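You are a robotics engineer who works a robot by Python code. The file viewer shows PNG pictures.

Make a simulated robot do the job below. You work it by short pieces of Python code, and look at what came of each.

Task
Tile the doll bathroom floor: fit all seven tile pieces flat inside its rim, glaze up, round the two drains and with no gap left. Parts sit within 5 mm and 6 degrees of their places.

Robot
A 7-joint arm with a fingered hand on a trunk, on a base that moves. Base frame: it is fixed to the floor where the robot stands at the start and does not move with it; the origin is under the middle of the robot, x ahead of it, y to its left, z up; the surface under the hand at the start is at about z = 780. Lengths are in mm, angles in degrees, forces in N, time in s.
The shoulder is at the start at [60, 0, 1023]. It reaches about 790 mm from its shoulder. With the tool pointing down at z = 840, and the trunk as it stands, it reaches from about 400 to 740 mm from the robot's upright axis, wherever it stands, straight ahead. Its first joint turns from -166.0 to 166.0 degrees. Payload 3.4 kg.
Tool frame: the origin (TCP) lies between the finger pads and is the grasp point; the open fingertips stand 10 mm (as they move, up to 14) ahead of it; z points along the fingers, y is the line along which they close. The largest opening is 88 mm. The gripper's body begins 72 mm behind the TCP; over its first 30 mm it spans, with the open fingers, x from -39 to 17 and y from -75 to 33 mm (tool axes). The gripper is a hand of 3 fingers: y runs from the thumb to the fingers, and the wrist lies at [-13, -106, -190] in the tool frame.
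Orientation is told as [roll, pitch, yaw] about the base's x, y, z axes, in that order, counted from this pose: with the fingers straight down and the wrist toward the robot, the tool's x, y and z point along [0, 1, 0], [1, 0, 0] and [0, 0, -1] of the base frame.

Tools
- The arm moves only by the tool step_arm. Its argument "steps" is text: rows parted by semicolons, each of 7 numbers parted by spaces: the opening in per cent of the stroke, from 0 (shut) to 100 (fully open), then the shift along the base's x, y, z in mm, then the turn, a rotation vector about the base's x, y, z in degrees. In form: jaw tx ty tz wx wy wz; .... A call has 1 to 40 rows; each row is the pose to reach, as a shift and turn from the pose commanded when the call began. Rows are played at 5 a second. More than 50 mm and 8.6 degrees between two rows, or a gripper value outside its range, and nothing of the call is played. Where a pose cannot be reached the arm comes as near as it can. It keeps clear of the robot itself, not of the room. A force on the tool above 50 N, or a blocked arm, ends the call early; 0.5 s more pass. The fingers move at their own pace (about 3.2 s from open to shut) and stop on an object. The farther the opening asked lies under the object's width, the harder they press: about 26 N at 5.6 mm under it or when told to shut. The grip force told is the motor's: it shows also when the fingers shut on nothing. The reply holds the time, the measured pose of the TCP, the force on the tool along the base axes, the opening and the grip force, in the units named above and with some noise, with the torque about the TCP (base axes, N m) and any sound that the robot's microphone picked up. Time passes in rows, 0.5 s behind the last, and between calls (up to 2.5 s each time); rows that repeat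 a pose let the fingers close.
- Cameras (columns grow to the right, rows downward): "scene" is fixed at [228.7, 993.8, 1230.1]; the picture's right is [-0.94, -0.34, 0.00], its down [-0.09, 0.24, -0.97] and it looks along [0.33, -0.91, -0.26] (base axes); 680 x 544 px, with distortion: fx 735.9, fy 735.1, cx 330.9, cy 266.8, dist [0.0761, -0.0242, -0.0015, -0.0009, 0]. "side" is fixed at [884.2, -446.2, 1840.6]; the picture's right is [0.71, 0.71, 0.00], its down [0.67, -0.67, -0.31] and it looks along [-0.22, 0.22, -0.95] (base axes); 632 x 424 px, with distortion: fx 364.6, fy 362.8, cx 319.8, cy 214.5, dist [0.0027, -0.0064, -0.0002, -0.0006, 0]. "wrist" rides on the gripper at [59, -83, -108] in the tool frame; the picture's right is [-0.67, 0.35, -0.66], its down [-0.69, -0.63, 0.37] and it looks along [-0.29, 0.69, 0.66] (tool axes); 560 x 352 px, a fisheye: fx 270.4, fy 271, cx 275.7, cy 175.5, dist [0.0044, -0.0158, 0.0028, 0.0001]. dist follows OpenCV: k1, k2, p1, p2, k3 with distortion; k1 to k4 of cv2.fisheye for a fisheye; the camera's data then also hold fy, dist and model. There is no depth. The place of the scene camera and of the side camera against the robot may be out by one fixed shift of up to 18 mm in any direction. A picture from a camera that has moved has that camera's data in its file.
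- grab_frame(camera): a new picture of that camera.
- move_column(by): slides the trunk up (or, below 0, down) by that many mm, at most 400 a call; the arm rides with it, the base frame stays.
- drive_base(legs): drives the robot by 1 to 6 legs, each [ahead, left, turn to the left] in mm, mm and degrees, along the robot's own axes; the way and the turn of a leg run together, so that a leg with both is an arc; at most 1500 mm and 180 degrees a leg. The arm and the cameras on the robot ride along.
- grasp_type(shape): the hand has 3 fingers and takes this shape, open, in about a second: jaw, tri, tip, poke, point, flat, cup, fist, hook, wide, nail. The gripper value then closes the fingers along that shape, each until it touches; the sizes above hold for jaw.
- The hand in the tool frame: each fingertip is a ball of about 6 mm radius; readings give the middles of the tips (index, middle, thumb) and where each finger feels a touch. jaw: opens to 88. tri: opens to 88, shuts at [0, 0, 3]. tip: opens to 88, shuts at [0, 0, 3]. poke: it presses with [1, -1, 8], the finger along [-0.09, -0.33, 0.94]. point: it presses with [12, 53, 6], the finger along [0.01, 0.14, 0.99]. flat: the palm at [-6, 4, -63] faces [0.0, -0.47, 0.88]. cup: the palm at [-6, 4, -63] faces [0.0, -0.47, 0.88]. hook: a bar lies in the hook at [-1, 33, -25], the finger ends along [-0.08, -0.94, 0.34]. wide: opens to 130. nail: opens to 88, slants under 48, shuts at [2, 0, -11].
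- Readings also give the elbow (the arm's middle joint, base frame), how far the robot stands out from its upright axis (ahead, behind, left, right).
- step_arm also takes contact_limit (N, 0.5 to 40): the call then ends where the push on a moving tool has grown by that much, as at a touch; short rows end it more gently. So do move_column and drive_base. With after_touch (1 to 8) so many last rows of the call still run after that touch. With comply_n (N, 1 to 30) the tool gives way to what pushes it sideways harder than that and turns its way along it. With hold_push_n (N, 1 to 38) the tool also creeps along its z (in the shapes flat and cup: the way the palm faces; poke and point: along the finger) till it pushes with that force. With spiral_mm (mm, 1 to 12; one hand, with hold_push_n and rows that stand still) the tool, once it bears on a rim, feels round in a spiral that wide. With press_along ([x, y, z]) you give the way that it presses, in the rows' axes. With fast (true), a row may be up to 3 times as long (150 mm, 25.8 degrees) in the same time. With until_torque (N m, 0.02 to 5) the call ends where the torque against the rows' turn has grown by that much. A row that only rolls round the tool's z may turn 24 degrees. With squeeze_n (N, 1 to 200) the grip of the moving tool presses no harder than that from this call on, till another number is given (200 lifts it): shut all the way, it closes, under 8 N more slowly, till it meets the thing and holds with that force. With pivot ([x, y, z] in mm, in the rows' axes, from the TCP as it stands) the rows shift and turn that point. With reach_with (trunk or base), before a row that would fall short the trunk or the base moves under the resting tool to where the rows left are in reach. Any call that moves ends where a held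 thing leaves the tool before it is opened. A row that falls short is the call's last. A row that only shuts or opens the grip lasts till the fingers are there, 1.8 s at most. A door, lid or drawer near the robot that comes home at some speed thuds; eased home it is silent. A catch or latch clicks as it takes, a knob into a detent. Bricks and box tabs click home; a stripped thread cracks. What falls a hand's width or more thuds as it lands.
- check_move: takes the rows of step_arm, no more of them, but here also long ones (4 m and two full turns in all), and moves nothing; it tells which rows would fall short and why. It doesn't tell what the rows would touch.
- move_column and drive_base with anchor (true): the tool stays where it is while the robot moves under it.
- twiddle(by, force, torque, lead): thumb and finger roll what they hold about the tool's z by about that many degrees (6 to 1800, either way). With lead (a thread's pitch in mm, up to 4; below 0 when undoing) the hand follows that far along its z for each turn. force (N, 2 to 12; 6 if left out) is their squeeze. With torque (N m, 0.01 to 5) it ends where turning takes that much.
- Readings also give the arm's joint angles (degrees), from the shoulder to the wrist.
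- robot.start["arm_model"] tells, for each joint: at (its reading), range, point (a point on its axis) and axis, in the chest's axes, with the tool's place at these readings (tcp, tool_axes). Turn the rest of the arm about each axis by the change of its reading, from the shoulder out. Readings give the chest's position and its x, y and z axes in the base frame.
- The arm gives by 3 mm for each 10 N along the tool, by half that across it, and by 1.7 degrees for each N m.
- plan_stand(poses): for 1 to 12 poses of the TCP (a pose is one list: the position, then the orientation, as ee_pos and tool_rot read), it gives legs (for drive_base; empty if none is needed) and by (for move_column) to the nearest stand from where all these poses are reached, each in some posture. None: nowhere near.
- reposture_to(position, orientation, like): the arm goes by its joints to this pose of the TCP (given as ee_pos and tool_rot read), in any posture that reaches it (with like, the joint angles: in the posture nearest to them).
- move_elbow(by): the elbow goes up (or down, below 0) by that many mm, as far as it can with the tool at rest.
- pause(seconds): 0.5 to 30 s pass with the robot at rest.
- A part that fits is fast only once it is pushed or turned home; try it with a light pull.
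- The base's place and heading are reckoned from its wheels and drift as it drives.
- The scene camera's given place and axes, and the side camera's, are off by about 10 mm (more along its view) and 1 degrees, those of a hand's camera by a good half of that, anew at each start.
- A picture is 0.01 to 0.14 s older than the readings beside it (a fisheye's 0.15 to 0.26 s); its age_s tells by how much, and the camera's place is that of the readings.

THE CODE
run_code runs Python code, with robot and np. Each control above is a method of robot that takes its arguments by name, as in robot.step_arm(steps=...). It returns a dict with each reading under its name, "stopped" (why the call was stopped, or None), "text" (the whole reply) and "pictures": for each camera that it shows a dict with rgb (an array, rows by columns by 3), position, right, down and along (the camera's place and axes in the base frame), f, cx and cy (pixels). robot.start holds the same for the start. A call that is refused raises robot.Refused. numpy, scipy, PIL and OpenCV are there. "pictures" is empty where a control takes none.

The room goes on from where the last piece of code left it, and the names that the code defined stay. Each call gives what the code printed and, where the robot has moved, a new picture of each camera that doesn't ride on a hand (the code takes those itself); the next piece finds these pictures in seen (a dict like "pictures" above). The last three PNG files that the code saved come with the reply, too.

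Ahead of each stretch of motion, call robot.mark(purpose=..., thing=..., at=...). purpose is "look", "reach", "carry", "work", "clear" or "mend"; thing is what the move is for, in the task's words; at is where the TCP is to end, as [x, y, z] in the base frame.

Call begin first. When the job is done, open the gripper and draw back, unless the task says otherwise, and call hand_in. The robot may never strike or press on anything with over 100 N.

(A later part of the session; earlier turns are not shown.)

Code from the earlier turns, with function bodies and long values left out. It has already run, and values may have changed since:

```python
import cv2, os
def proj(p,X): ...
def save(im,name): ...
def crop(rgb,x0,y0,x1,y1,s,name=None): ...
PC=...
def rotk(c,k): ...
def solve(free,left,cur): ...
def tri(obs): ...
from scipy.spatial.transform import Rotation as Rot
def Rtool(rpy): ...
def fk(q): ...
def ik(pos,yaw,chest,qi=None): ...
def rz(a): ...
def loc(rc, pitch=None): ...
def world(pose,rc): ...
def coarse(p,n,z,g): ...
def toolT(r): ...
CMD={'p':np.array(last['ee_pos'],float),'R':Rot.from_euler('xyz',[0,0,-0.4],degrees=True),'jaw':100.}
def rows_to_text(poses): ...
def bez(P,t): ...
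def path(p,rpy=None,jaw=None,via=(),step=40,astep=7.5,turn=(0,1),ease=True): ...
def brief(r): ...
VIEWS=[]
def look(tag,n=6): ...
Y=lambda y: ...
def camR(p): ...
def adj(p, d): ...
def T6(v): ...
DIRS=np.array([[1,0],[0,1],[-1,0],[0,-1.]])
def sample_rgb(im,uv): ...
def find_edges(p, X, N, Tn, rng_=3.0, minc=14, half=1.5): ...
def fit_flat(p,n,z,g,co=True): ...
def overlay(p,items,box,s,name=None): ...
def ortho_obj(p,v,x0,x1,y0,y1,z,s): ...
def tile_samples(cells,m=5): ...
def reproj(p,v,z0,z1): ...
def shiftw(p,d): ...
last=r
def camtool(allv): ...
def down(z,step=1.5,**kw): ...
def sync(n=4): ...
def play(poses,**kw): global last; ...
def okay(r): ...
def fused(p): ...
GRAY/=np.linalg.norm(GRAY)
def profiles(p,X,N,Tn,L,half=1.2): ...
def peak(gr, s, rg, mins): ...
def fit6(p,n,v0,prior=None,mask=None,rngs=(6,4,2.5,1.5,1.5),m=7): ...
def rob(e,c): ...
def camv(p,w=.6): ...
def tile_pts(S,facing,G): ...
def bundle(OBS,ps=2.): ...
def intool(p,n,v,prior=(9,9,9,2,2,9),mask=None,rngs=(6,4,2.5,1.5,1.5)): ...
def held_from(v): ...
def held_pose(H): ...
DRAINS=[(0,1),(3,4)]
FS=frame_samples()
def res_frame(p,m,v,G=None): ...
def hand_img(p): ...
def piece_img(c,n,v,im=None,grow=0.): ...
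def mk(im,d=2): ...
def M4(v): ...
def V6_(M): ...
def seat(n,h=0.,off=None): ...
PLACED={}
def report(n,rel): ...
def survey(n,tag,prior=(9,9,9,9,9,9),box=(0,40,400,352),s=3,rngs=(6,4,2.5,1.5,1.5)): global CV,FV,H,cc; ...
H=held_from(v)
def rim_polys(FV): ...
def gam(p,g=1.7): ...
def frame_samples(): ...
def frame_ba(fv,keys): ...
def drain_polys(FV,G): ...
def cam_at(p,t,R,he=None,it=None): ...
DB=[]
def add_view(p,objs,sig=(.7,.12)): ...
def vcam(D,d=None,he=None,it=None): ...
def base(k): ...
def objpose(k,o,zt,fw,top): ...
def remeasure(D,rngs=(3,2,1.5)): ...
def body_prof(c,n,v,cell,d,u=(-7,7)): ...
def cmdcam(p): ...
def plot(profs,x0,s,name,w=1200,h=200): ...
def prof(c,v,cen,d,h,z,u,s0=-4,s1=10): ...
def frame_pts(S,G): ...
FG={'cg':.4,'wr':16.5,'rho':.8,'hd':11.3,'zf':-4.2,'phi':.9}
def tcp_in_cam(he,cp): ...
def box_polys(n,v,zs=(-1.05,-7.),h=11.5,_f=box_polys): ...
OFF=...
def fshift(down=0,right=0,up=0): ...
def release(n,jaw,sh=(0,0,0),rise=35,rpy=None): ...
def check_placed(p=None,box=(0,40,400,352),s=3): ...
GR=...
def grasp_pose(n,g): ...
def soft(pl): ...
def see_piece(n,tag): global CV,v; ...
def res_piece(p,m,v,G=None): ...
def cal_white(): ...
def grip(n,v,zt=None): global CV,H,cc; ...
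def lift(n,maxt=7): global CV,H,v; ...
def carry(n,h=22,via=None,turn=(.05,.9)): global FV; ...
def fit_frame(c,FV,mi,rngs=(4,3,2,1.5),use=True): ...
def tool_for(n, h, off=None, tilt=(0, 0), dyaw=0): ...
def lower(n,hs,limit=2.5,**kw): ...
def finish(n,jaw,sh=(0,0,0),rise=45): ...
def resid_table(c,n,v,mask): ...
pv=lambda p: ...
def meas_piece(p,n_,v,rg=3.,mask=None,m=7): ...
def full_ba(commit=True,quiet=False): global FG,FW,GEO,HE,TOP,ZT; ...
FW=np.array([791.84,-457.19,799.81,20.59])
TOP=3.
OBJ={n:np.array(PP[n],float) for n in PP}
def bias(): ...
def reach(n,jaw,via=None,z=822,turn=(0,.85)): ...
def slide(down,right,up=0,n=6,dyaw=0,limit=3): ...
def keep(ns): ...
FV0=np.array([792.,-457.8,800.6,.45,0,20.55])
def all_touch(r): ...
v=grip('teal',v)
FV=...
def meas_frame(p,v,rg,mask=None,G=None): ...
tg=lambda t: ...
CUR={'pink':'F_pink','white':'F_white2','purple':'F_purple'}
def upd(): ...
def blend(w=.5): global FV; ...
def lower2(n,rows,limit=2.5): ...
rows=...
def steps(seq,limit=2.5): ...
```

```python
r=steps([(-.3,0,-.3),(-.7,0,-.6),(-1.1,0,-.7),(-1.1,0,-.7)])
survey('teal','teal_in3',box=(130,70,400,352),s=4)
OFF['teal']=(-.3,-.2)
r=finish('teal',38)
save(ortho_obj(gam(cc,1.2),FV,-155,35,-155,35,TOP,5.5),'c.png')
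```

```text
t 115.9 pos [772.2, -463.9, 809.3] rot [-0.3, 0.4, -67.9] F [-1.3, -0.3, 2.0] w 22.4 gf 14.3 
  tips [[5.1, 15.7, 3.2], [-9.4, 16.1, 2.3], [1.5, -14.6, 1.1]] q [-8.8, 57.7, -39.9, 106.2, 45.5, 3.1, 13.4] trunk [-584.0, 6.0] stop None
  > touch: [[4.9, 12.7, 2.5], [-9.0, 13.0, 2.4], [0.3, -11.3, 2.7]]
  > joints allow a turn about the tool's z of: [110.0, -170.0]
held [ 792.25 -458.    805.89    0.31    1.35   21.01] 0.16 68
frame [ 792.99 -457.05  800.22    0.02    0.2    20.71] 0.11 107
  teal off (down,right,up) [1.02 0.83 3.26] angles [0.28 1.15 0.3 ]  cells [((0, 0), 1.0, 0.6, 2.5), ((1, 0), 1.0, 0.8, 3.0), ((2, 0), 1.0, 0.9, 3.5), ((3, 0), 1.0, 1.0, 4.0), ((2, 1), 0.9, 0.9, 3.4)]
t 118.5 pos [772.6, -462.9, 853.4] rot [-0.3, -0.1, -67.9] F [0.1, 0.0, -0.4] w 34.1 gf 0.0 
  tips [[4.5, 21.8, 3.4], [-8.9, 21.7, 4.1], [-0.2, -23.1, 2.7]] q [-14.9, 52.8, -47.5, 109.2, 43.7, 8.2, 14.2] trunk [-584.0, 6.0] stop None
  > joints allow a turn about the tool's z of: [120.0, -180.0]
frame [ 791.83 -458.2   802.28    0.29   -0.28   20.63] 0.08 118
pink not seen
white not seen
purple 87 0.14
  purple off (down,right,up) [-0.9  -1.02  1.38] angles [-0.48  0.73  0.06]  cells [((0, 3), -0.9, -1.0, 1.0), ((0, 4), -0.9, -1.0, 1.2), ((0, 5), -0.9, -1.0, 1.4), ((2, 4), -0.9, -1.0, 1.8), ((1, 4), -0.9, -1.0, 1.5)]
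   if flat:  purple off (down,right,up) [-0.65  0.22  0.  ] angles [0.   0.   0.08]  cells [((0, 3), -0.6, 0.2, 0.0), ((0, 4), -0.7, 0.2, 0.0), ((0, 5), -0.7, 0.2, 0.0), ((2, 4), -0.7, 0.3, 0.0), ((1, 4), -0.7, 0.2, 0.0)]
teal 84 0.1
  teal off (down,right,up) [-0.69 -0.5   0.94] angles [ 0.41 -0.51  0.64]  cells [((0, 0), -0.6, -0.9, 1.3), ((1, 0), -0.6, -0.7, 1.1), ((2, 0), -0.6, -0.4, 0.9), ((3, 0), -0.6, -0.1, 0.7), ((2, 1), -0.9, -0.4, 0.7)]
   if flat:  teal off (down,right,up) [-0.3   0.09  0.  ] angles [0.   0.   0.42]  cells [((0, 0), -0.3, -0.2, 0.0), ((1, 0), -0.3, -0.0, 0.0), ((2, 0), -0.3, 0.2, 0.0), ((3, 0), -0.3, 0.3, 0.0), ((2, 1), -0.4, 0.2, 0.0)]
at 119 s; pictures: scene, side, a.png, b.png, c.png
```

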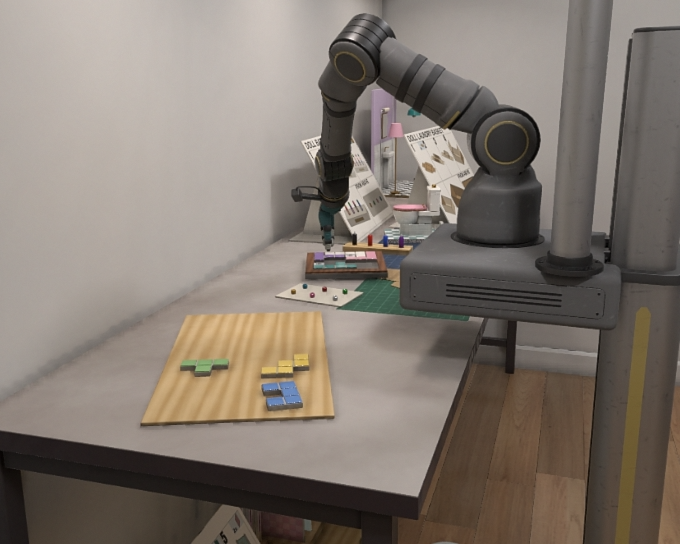

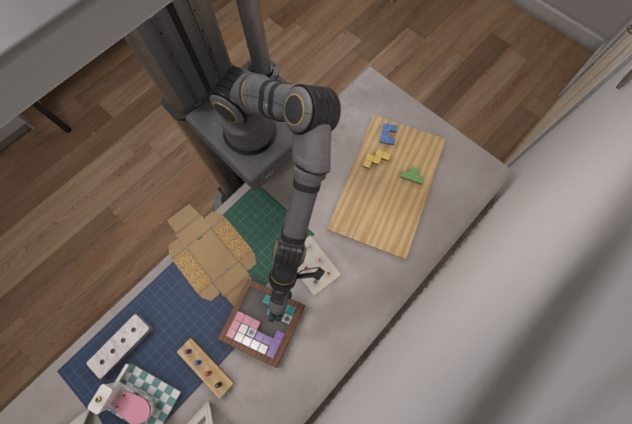

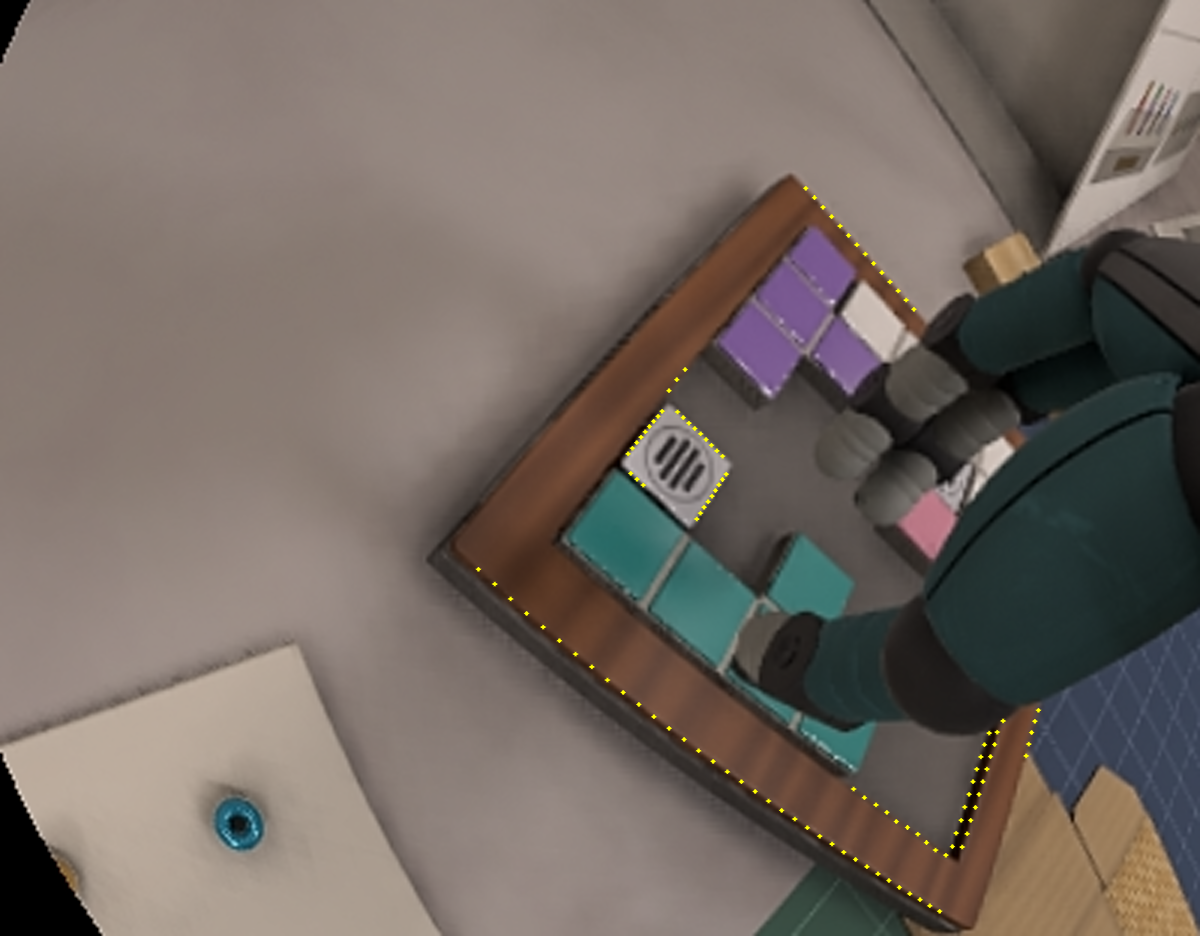

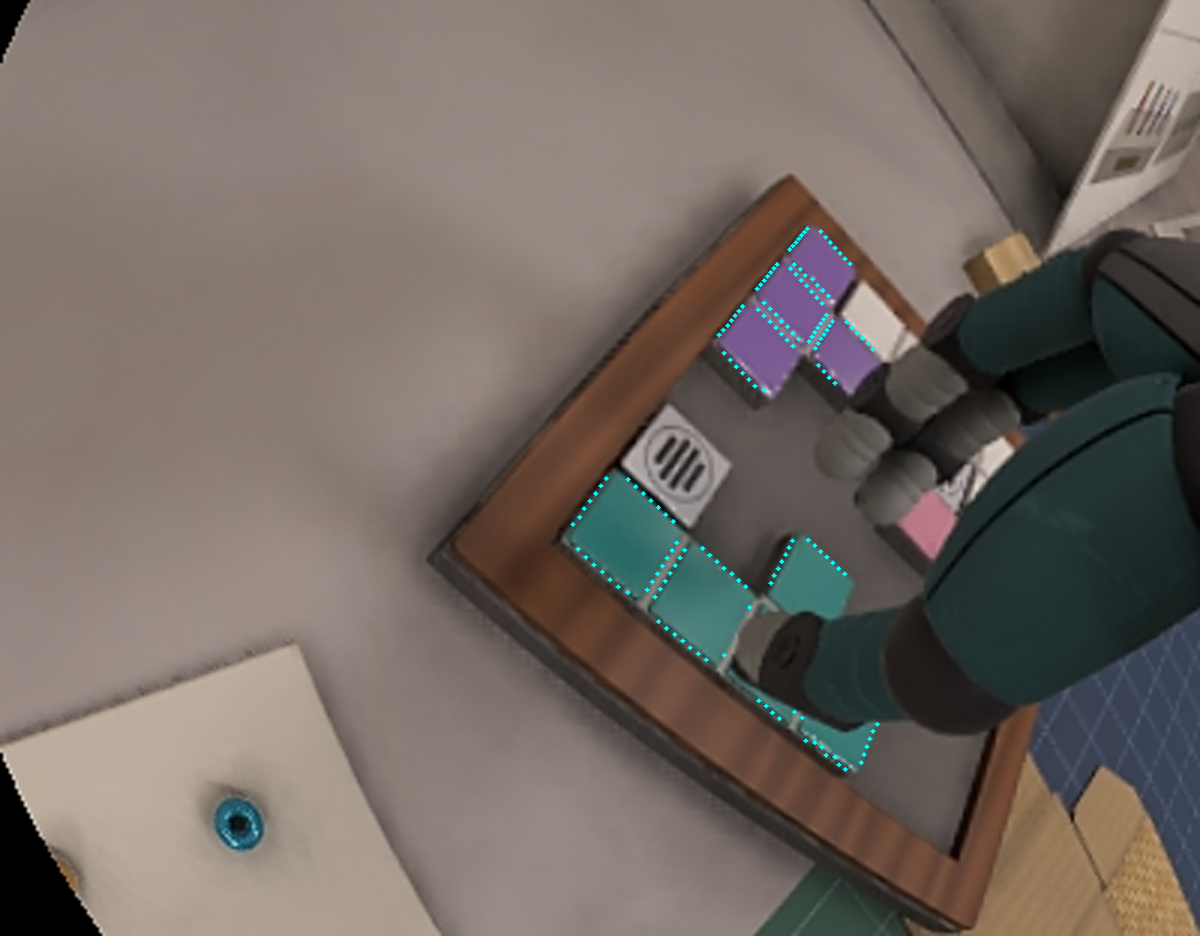

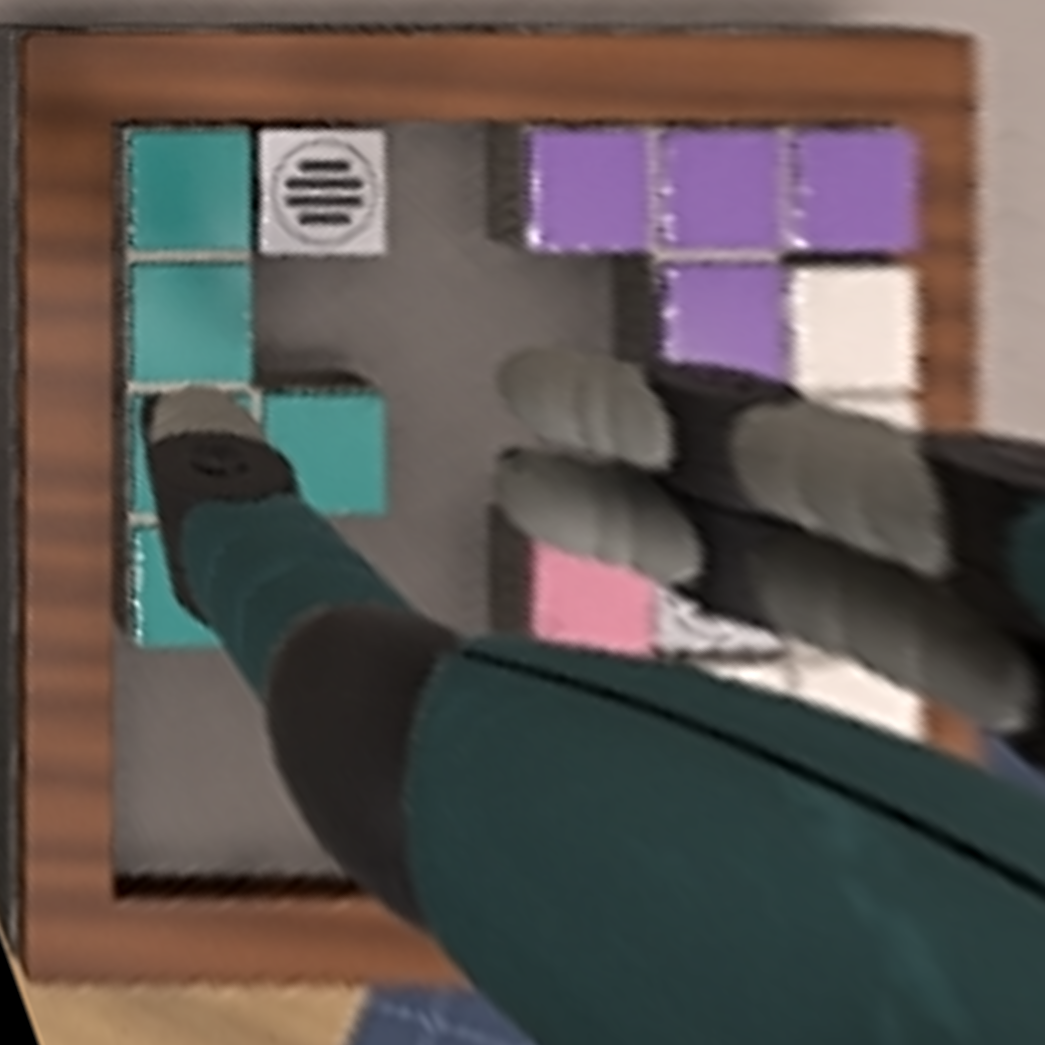

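```python
keep(['teal']);OBJ['F_teal']=PLACED['teal'][[0,1,5]];CUR['teal']='F_teal'
add_view(CV,['frame','F_purple','F_teal']);DB[-1]['occ']=['F_pink','F_white2'];remeasure(DB[-1])
GR['blue']=((.5,2-2.6/24),0,47)
reach('blue',73,via=[[820,-150,900]])
c=cmdcam(CV);print(sample_rgb(c['rgb'],proj(c,np.c_[world(v[[0,1,5]],PC['blue']),np.full(5,v[2])])[None]))
```

```text
[624.91 134.52] 32.16517925092989 21 every row is in reach
fingertips at the last pose, as now bent (base frame): [[641.0, 150.0, 787.0], [648.0, 139.0, 786.0], [605.0, 122.0, 788.0]]
t 123.1 pos [624.0, 137.1, 822.3] rot [-0.3, 0.0, 31.8] F [-0.6, 0.3, -0.6] w 64.6 gf 0.1 
  tips [[5.0, 37.7, 3.2], [-10.8, 37.4, 4.4], [-0.5, -39.5, 2.8]] q [-72.3, 38.3, -13.3, 124.5, 37.5, -17.7, -7.3] trunk [-584.0, 6.0] stop None
  > joints allow a turn about the tool's z of: [10.0, -230.0]
blue pose [611.75 178.07 793.88   0.11  -0.    32.34] err 0.11 115 
 tips in piece frame [[25.5, -38.9, 25.0], [25.2, -54.7, 23.8], [-51.7, -44.2, 25.4]]
[[[ 66.69  93.43 140.06]
  [ 63.76  91.42 138.14]
  [ 46.72  77.36 124.68]
  [ 70.56  93.29 136.25]
  [ 69.59  93.8  137.96]]]
at 123 s; pictures: scene, side, a.png
```

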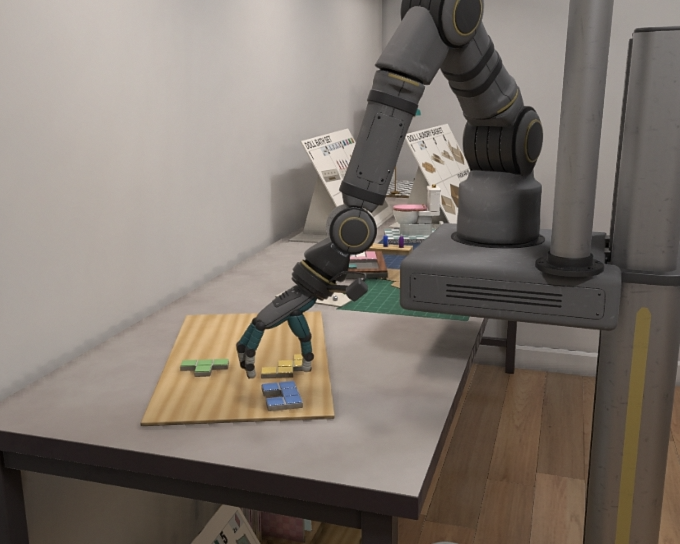

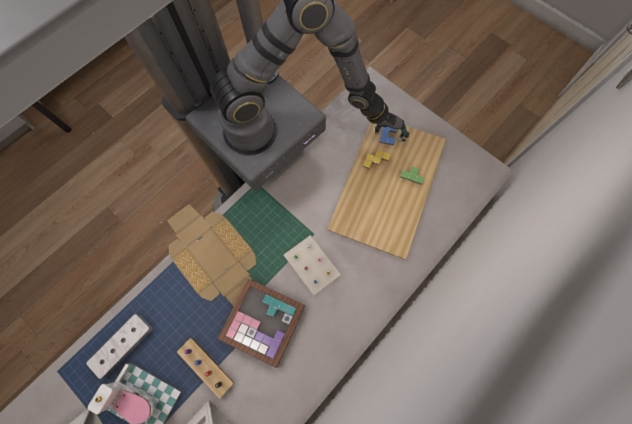

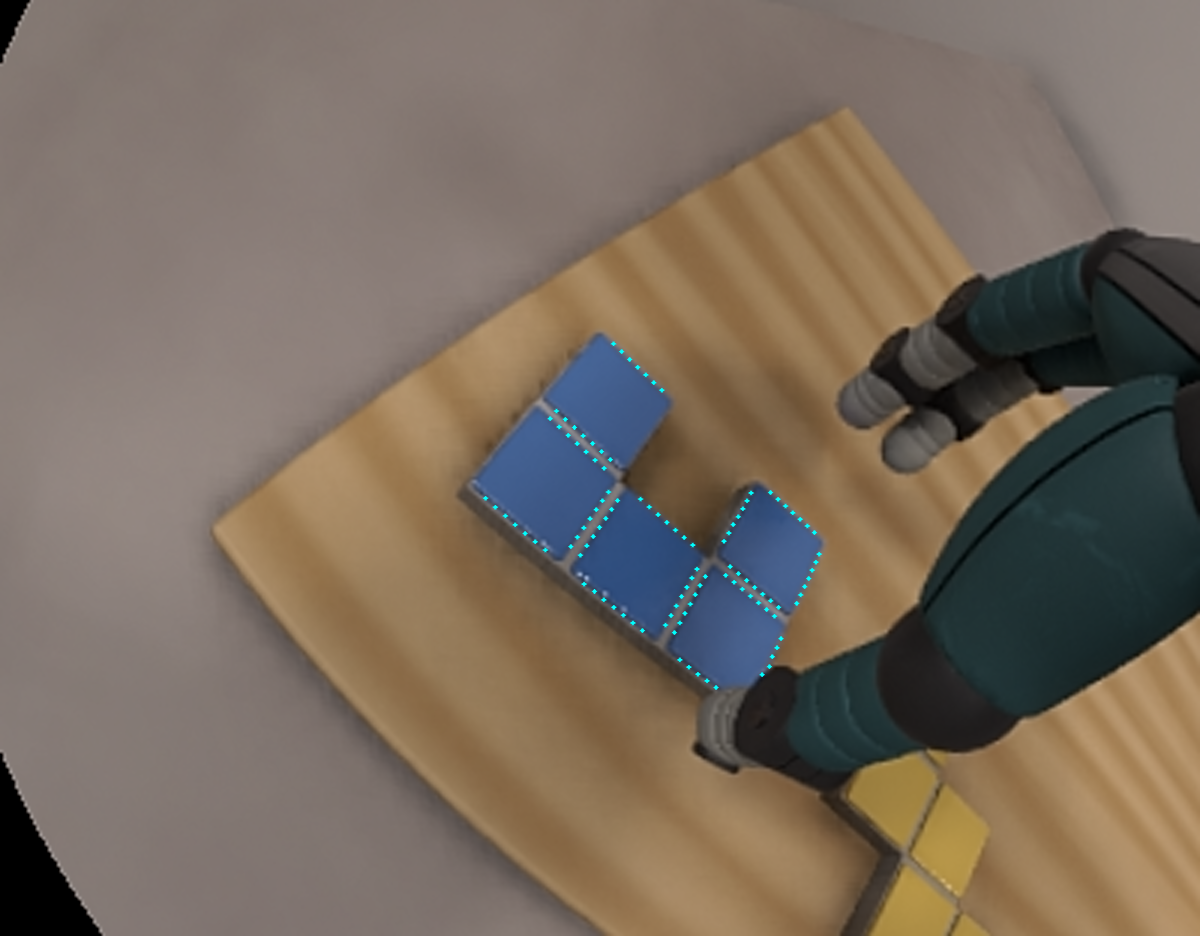

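```python
def grip(n,v):
    global CV,H,cc
    xy,yaw=grasp_pose(n,v[[0,1,5]]);w=GR[n][2];Rg=Y(yaw);j=CMD['jaw'];z0=v[2]
    assert np.linalg.norm(xy-CMD['p'][:2])<5
    pl=[(j,np.r_[xy,z0+dz],Rg) for dz in(23,18,13,9,6.5,5,4,3.2,2.5,1.9,1.4,1.0)]
    r=play(pl,contact_limit=2.5)
    CV=look(n+'_down',6);v,m,cc=intool(CV,n,v,prior=(9,9,2,.3,.3,9),mask=mk(hand_img(CV),1))
    xy,yaw=grasp_pose(n,v[[0,1,5]]);assert np.linalg.norm(xy-CMD['p'][:2])<4
    p=CMD['p'].copy();p[:2]+=.6*(xy-p[:2]);js=list(np.arange(j-6,(w-3)/.88,-5.5))+[(w-8)/.88]*2
    r=play([(a,p,Rg) for a in js],squeeze_n=14)
    CV=look(n+'_grip',8);v,m,cc=intool(CV,n,v,prior=(9,)*6,mask=None);H=held_from(v)
    overlay(cc,[('pts',m['uv'],(0,255,255))],(120,100,360,330),4.5,'a.png');return v
v=grip('blue',v)
if all_touch(last):
    FV=FV0.copy();robot.mark(purpose='carry',thing='blue tile piece',at=list(tool_for('blue',4)[0]))
    print(lift('blue'))
```

```text
t 126.2 pos [625.7, 135.6, 795.6] rot [-0.4, -0.1, 32.3] F [0.4, 0.3, -0.2] w 64.6 gf 0.0 
  tips [[5.0, 37.7, 3.2], [-8.8, 38.1, 3.0], [-0.5, -39.5, 2.8]] q [-68.7, 43.4, -9.6, 122.7, 33.7, -21.5, -4.4] trunk [-584.0, 6.0] stop stopped in row 12: the force on the tool changed by as much as was asked; the commanded pose now lies on the row's line, as far along as the tool got
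  > joints allow a turn about the tool's z of: [10.0, -50.0]
  > stopped in row 12: the force on the tool changed by as much as was asked; the commanded pose now lies on the row's line, as far along as the tool got
  sync [625.3  132.86 796.88] [0.3  0.5  0.32]
blue pose [612.58 177.92 795.32   0.32  -0.11  32.14] err 0.09 109 
 tips in piece frame [[24.5, -39.8, -1.5], [24.9, -53.6, -1.2], [-52.7, -45.6, -0.9]]
t 129.7 pos [625.5, 133.3, 797.3] rot [-0.4, -0.1, 32.3] F [0.0, -0.8, -0.6] w 41.0 gf 10.3 
  tips [[5.4, 28.2, 4.1], [-8.5, 28.4, 4.3], [0.1, -26.6, 3.5]] q [-68.4, 43.3, -9.6, 122.7, 33.3, -21.4, -4.3] trunk [-584.0, 6.0] stop None
  > mean force: [0.1, -0.07, 0.02]
  > touch: [[5.1, 24.3, 4.3], [-9.1, 23.6, 4.2], [-0.1, -23.1, 2.9]]
  > joints allow a turn about the tool's z of: [10.0, -50.0]
blue pose [613.04 178.22 794.62   0.28  -0.58  32.01] err 0.09 109 
 tips in piece frame [[14.6, -39.7, -1.8], [14.9, -53.6, -1.9], [-40.1, -45.3, -0.6]]
t 131.1 pos [626.3, 132.8, 815.4] rot [-0.4, -0.1, 32.3] F [0.3, 0.6, -0.3] w 41.5 gf 11.8 
  tips [[5.2, 28.8, 3.2], [-9.9, 27.2, 3.3], [-0.3, -26.4, 1.6]] q [-70.1, 39.4, -11.5, 124.5, 35.0, -19.2, -6.1] trunk [-584.0, 6.0] stop None
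  > touch: [[4.8, 23.8, 3.8], [-10.0, 24.6, 2.7], [0.3, -23.5, 1.9]]
  > joints allow a turn about the tool's z of: [10.0, -230.0]
blue pose [612.19 178.1  811.07  -2.18  -0.04  32.36] err 0.12 109 
 tips in piece frame [[15.8, -40.3, -0.9], [14.2, -55.4, -1.6], [-39.4, -45.9, 0.5]]
True
at 131 s; pictures: scene, side, a.png, c.png
```

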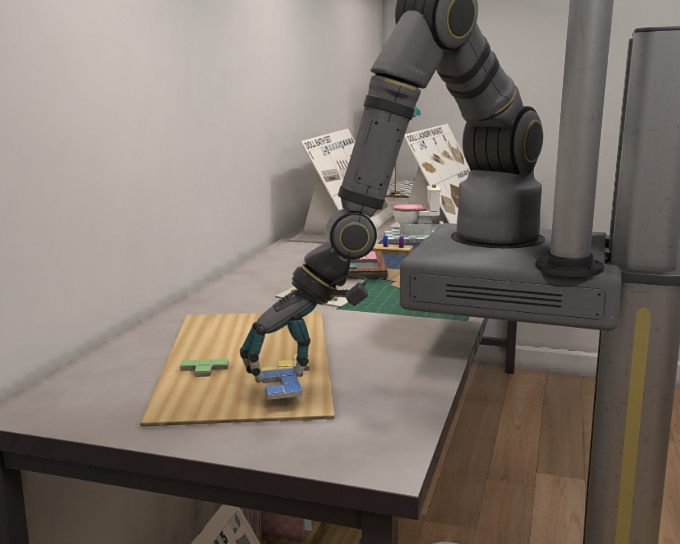

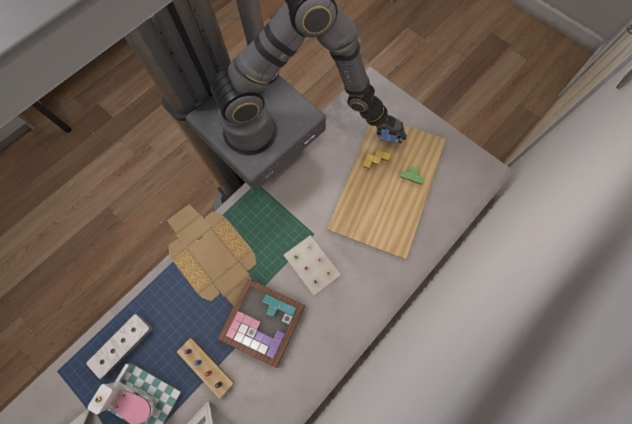

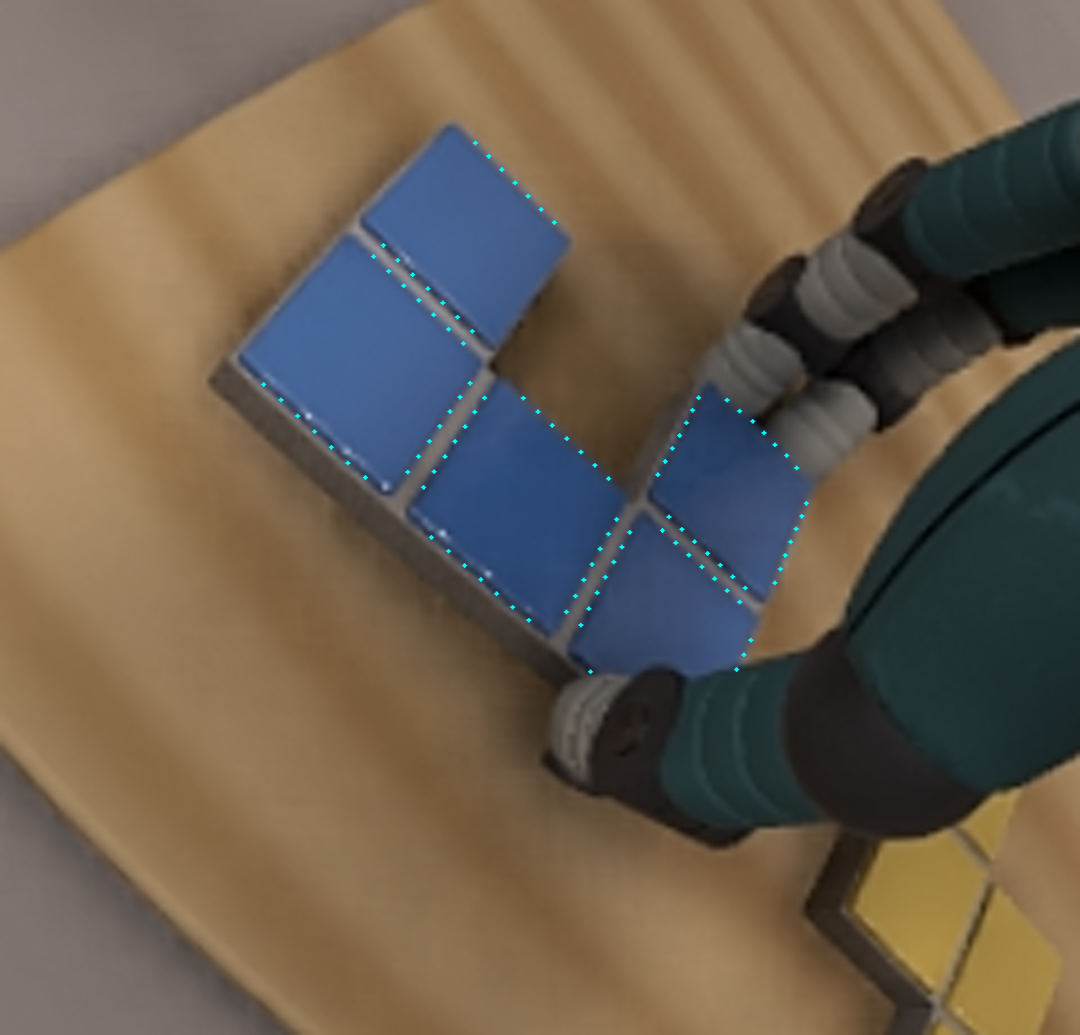

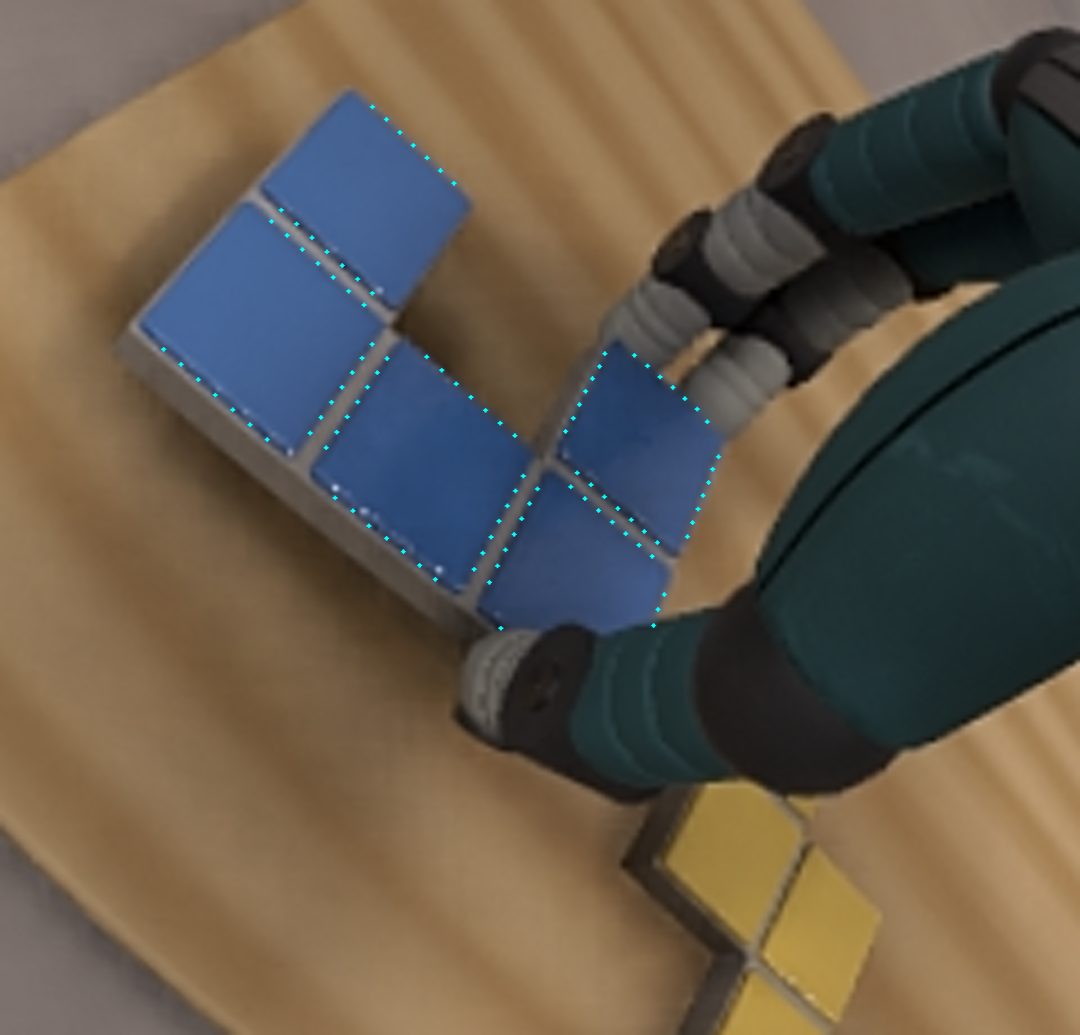

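```python
CMD['jaw']=40;OFF['blue']=(-.1,.3)
if carry('blue',via=[[830,30,850],[900,-330,850]]): check_placed()
```

```text
24 [ 706.21 -539.23  827.47] [ 2.63  0.04 20.53] every row is in reach
fingertips at the last pose, as now bent (base frame): [[730.0, -525.0, 803.0], [736.0, -539.0, 802.0], [681.0, -549.0, 803.0]]
t 137.2 pos [706.5, -541.6, 826.9] rot [2.5, 0.0, 20.3] F [-0.5, -1.2, -0.4] w 40.6 gf 14.0 
  tips [[4.7, 26.7, 2.9], [-8.5, 28.0, 3.3], [0.4, -26.4, 3.2]] q [103.2, 87.9, 71.8, 84.2, -52.2, 48.9, -57.3] trunk [-584.0, 6.0] stop None
  > touch: [[5.6, 24.0, 3.0], [-9.4, 24.2, 2.7], [-0.3, -22.8, 2.6]]
  > joints allow a turn about the tool's z of: [40.0, -60.0]
held [ 702.47 -492.03  826.5     1.38   -0.22   20.47] 0.11 109
frame [ 793.   -455.5   800.2     0.69    0.25   20.4 ] 0.11 147
  blue off (down,right,up) [ 1.66  2.39 22.35] angles [ 0.69 -0.46  0.07]  cells [((4, 0), 1.7, 2.4, 22.8), ((5, 0), 1.7, 2.4, 22.6), ((5, 1), 1.7, 2.4, 22.3), ((5, 2), 1.6, 2.4, 22.0), ((4, 2), 1.6, 2.4, 22.2)]
pink 47 0.05
  pink off (down,right,up) [1.05 0.13 0.43] angles [-0.69  0.09 -0.36]  cells [((5, 5), 1.3, 0.0, 0.9), ((5, 4), 1.1, 0.0, 0.6), ((5, 3), 1.0, 0.0, 0.3), ((4, 3), 1.0, 0.2, 0.2), ((3, 3), 1.0, 0.3, 0.2)]
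   if flat:  pink off (down,right,up) [0.83 0.66 0.  ] angles [0.   0.   0.08]  cells [((5, 5), 0.8, 0.7, 0.0), ((5, 4), 0.8, 0.7, 0.0), ((5, 3), 0.8, 0.7, 0.0), ((4, 3), 0.8, 0.7, 0.0), ((3, 3), 0.8, 0.6, 0.0)]
white not seen
purple not seen
teal 80 0.28
  teal off (down,right,up) [ 1.69 -0.65  2.29] angles [1.58 0.58 0.95]  cells [((0, 0), 1.8, -1.3, 2.0), ((1, 0), 1.8, -0.9, 2.3), ((2, 0), 1.8, -0.5, 2.5), ((3, 0), 1.8, -0.1, 2.8), ((2, 1), 1.4, -0.5, 1.9)]
   if flat:  teal off (down,right,up) [-0.92  0.08  0.  ] angles [ 0.    0.   -0.57]  cells [((0, 0), -1.0, 0.5, 0.0), ((1, 0), -1.0, 0.2, 0.0), ((2, 0), -1.0, -0.0, 0.0), ((3, 0), -1.0, -0.3, 0.0), ((2, 1), -0.7, -0.0, 0.0)]
at 137 s; pictures: scene, side, a.png, b.png
```

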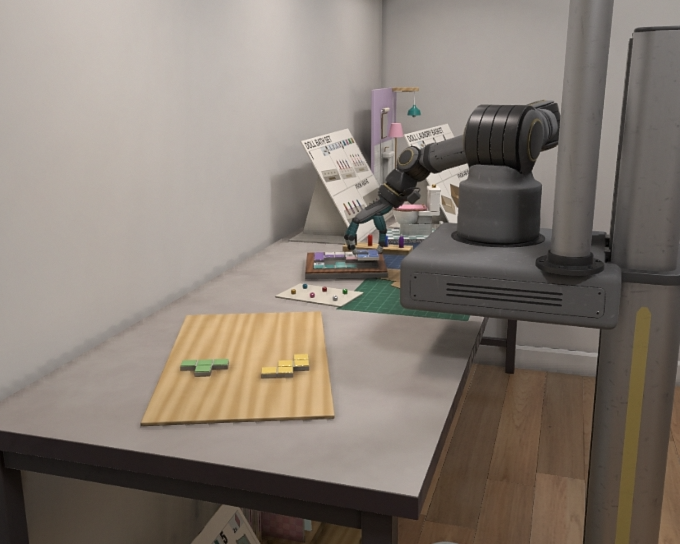

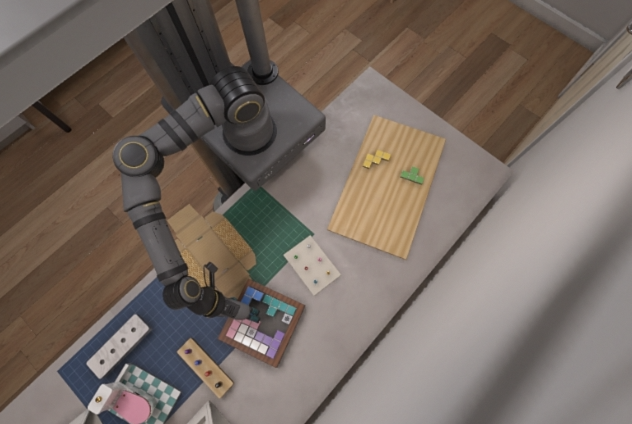

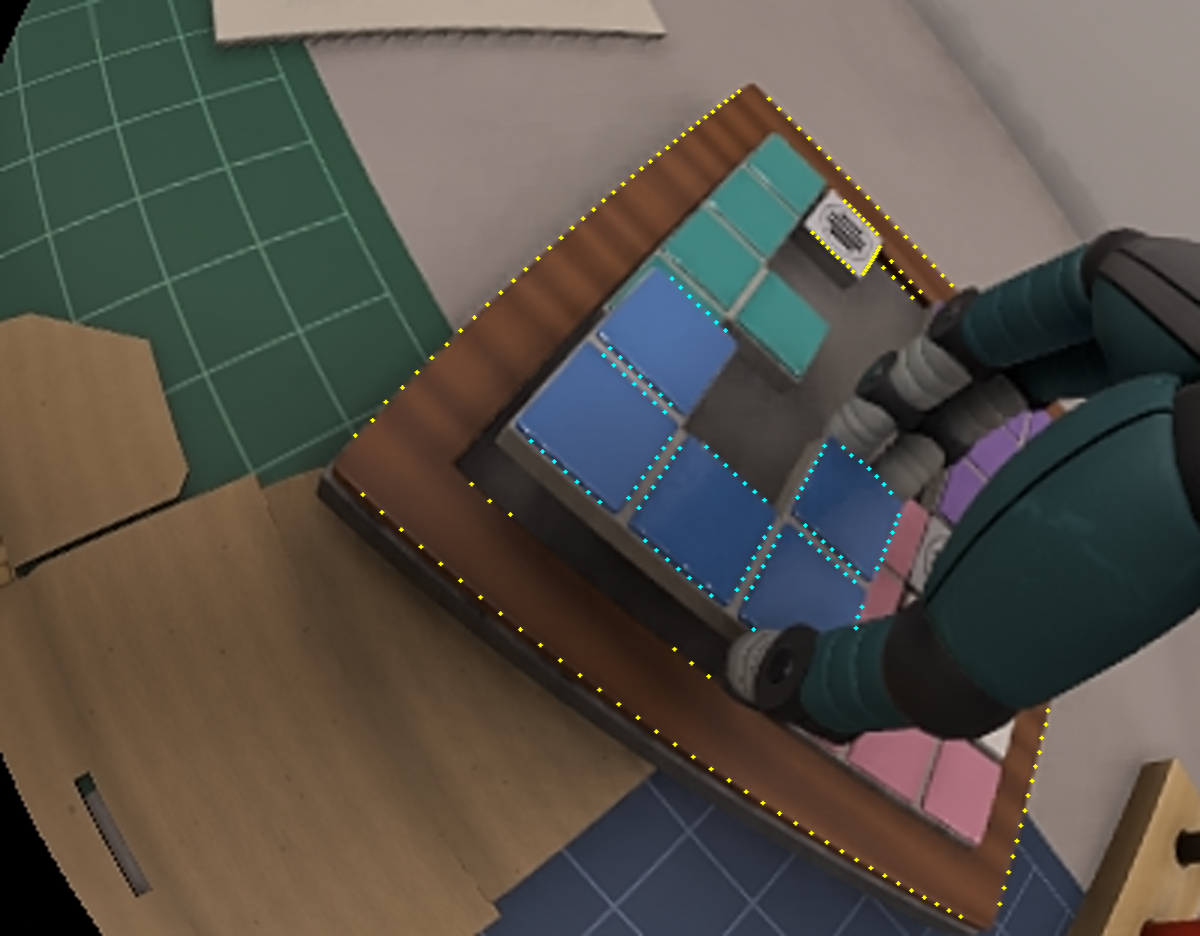

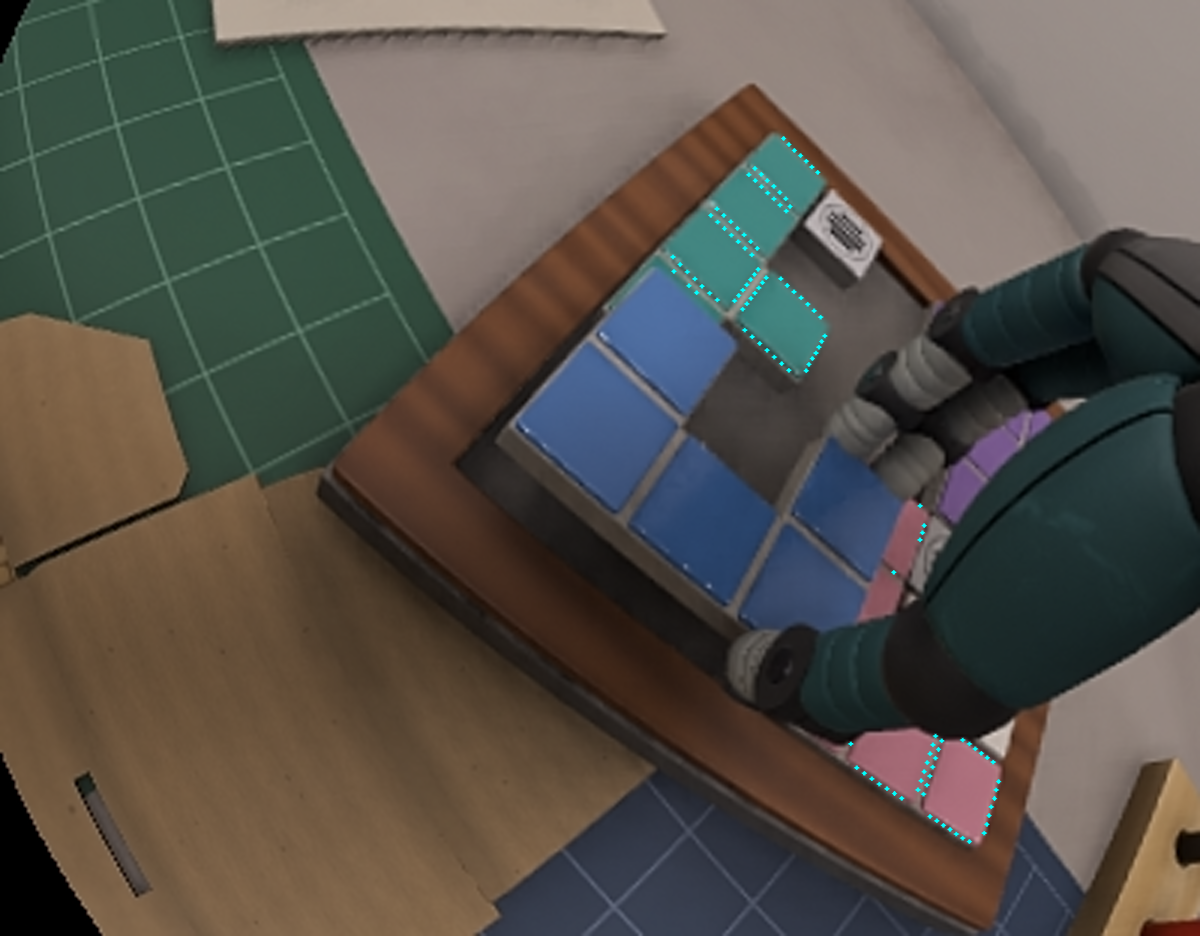

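```python
import inspect
robot.mark(purpose='carry',thing='blue tile piece',at=list(tool_for('blue',4)[0]))
blend();r=lower('blue',[18,14.5,12,10.8,10.2,10,10]);survey('blue','blue_10')
```

```text
blend [-0.39 -1.26  0.06]
t 138.7 pos [707.3, -537.7, 816.0] rot [1.8, 0.5, 20.4] F [-0.3, 0.4, -0.8] w 40.5 gf 13.5 
  tips [[4.7, 26.7, 2.9], [-9.4, 27.3, 3.6], [0.4, -26.4, 3.2]] q [102.7, 88.5, 70.3, 84.4, -53.1, 47.0, -57.3] trunk [-584.0, 6.0] stop None
  > touch: [[4.9, 24.6, 3.3], [-9.0, 23.8, 4.6], [0.2, -23.6, 3.5]]
  > joints allow a turn about the tool's z of: [30.0, -70.0]
held [ 703.74 -490.4   814.38    1.65    0.16   19.5 ] 0.11 108
frame [ 792.26 -457.58  800.42    0.49    0.23   20.37] 0.11 148
  blue off (down,right,up) [-1.18 -0.39  9.93] angles [ 1.16 -0.07 -0.87]  cells [((4, 0), -1.5, -0.2, 10.4), ((5, 0), -1.5, -0.5, 10.4), ((5, 1), -1.2, -0.5, 9.9), ((5, 2), -0.8, -0.5, 9.4), ((4, 2), -0.8, -0.2, 9.5)]
at 139 s; pictures: scene, side, a.png
```

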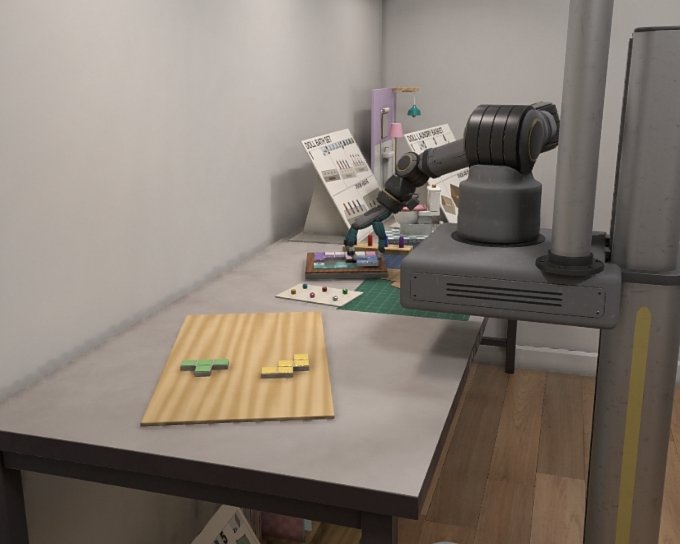

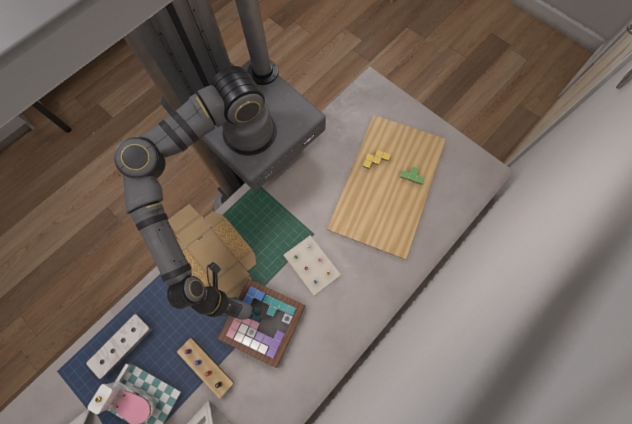

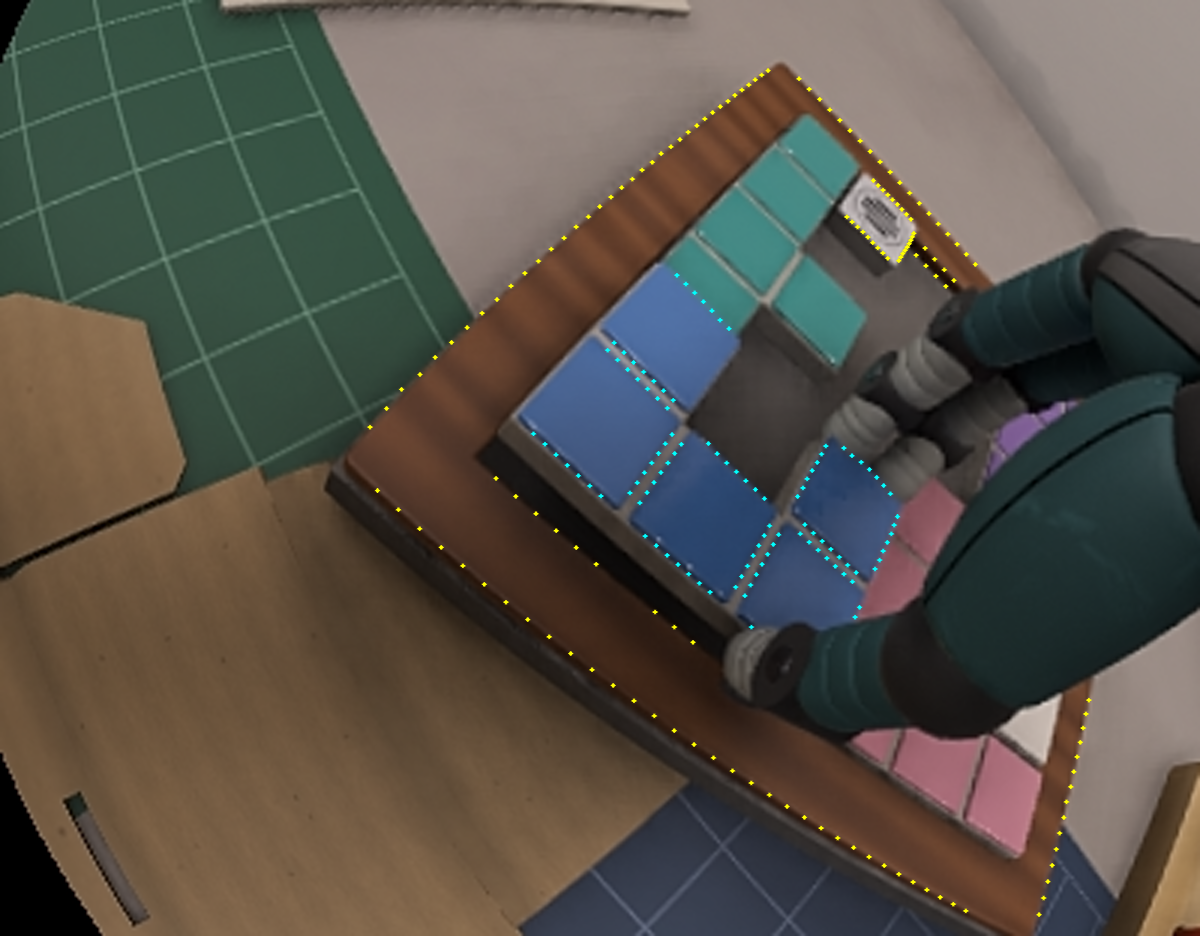

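```python
print(CMD['p'],CMD['R'].as_euler('xyz',degrees=True)); print(tool_for('blue',10))
```

```text
[ 706.62 -537.79  815.44] [ 1.94  0.51 20.46]
(array([ 706.14, -538.65,  815.95]), array([ 0.78,  0.59, 21.32]))
at 139 s; pictures: none, as the robot has not moved
```

```python
r=lower('blue',[9.3,8.6,7.8,6.8,5.8,4.8,4.0],off=(0.1,.3));survey('blue','blue_4')
```

```text
t 140.7 pos [705.6, -539.4, 809.3] rot [0.6, 0.4, 21.1] F [-0.1, 0.5, -0.3] w 40.5 gf 14.1 
  tips [[6.1, 28.4, 3.8], [-9.8, 28.5, 3.8], [0.4, -26.4, 3.2]] q [103.0, 88.9, 69.9, 84.8, -53.7, 46.0, -58.7] trunk [-584.0, 6.0] stop None
  > touch: [[5.5, 23.6, 4.1], [-9.9, 24.0, 4.4], [-0.3, -22.8, 3.4]]
  > joints allow a turn about the tool's z of: [30.0, -70.0]
held [ 702.07 -491.13  808.03    0.65    0.58   20.64] 0.1 109
frame [ 792.58 -457.06  800.91    0.92    0.34   20.44] 0.1 141
  blue off (down,right,up) [0.68 0.25 3.57] angles [-0.27  0.24  0.19]  cells [((4, 0), 0.8, 0.2, 3.4), ((5, 0), 0.8, 0.3, 3.5), ((5, 1), 0.7, 0.3, 3.6), ((5, 2), 0.6, 0.3, 3.7), ((4, 2), 0.6, 0.2, 3.6)]
at 141 s; pictures: scene, side, a.png
```

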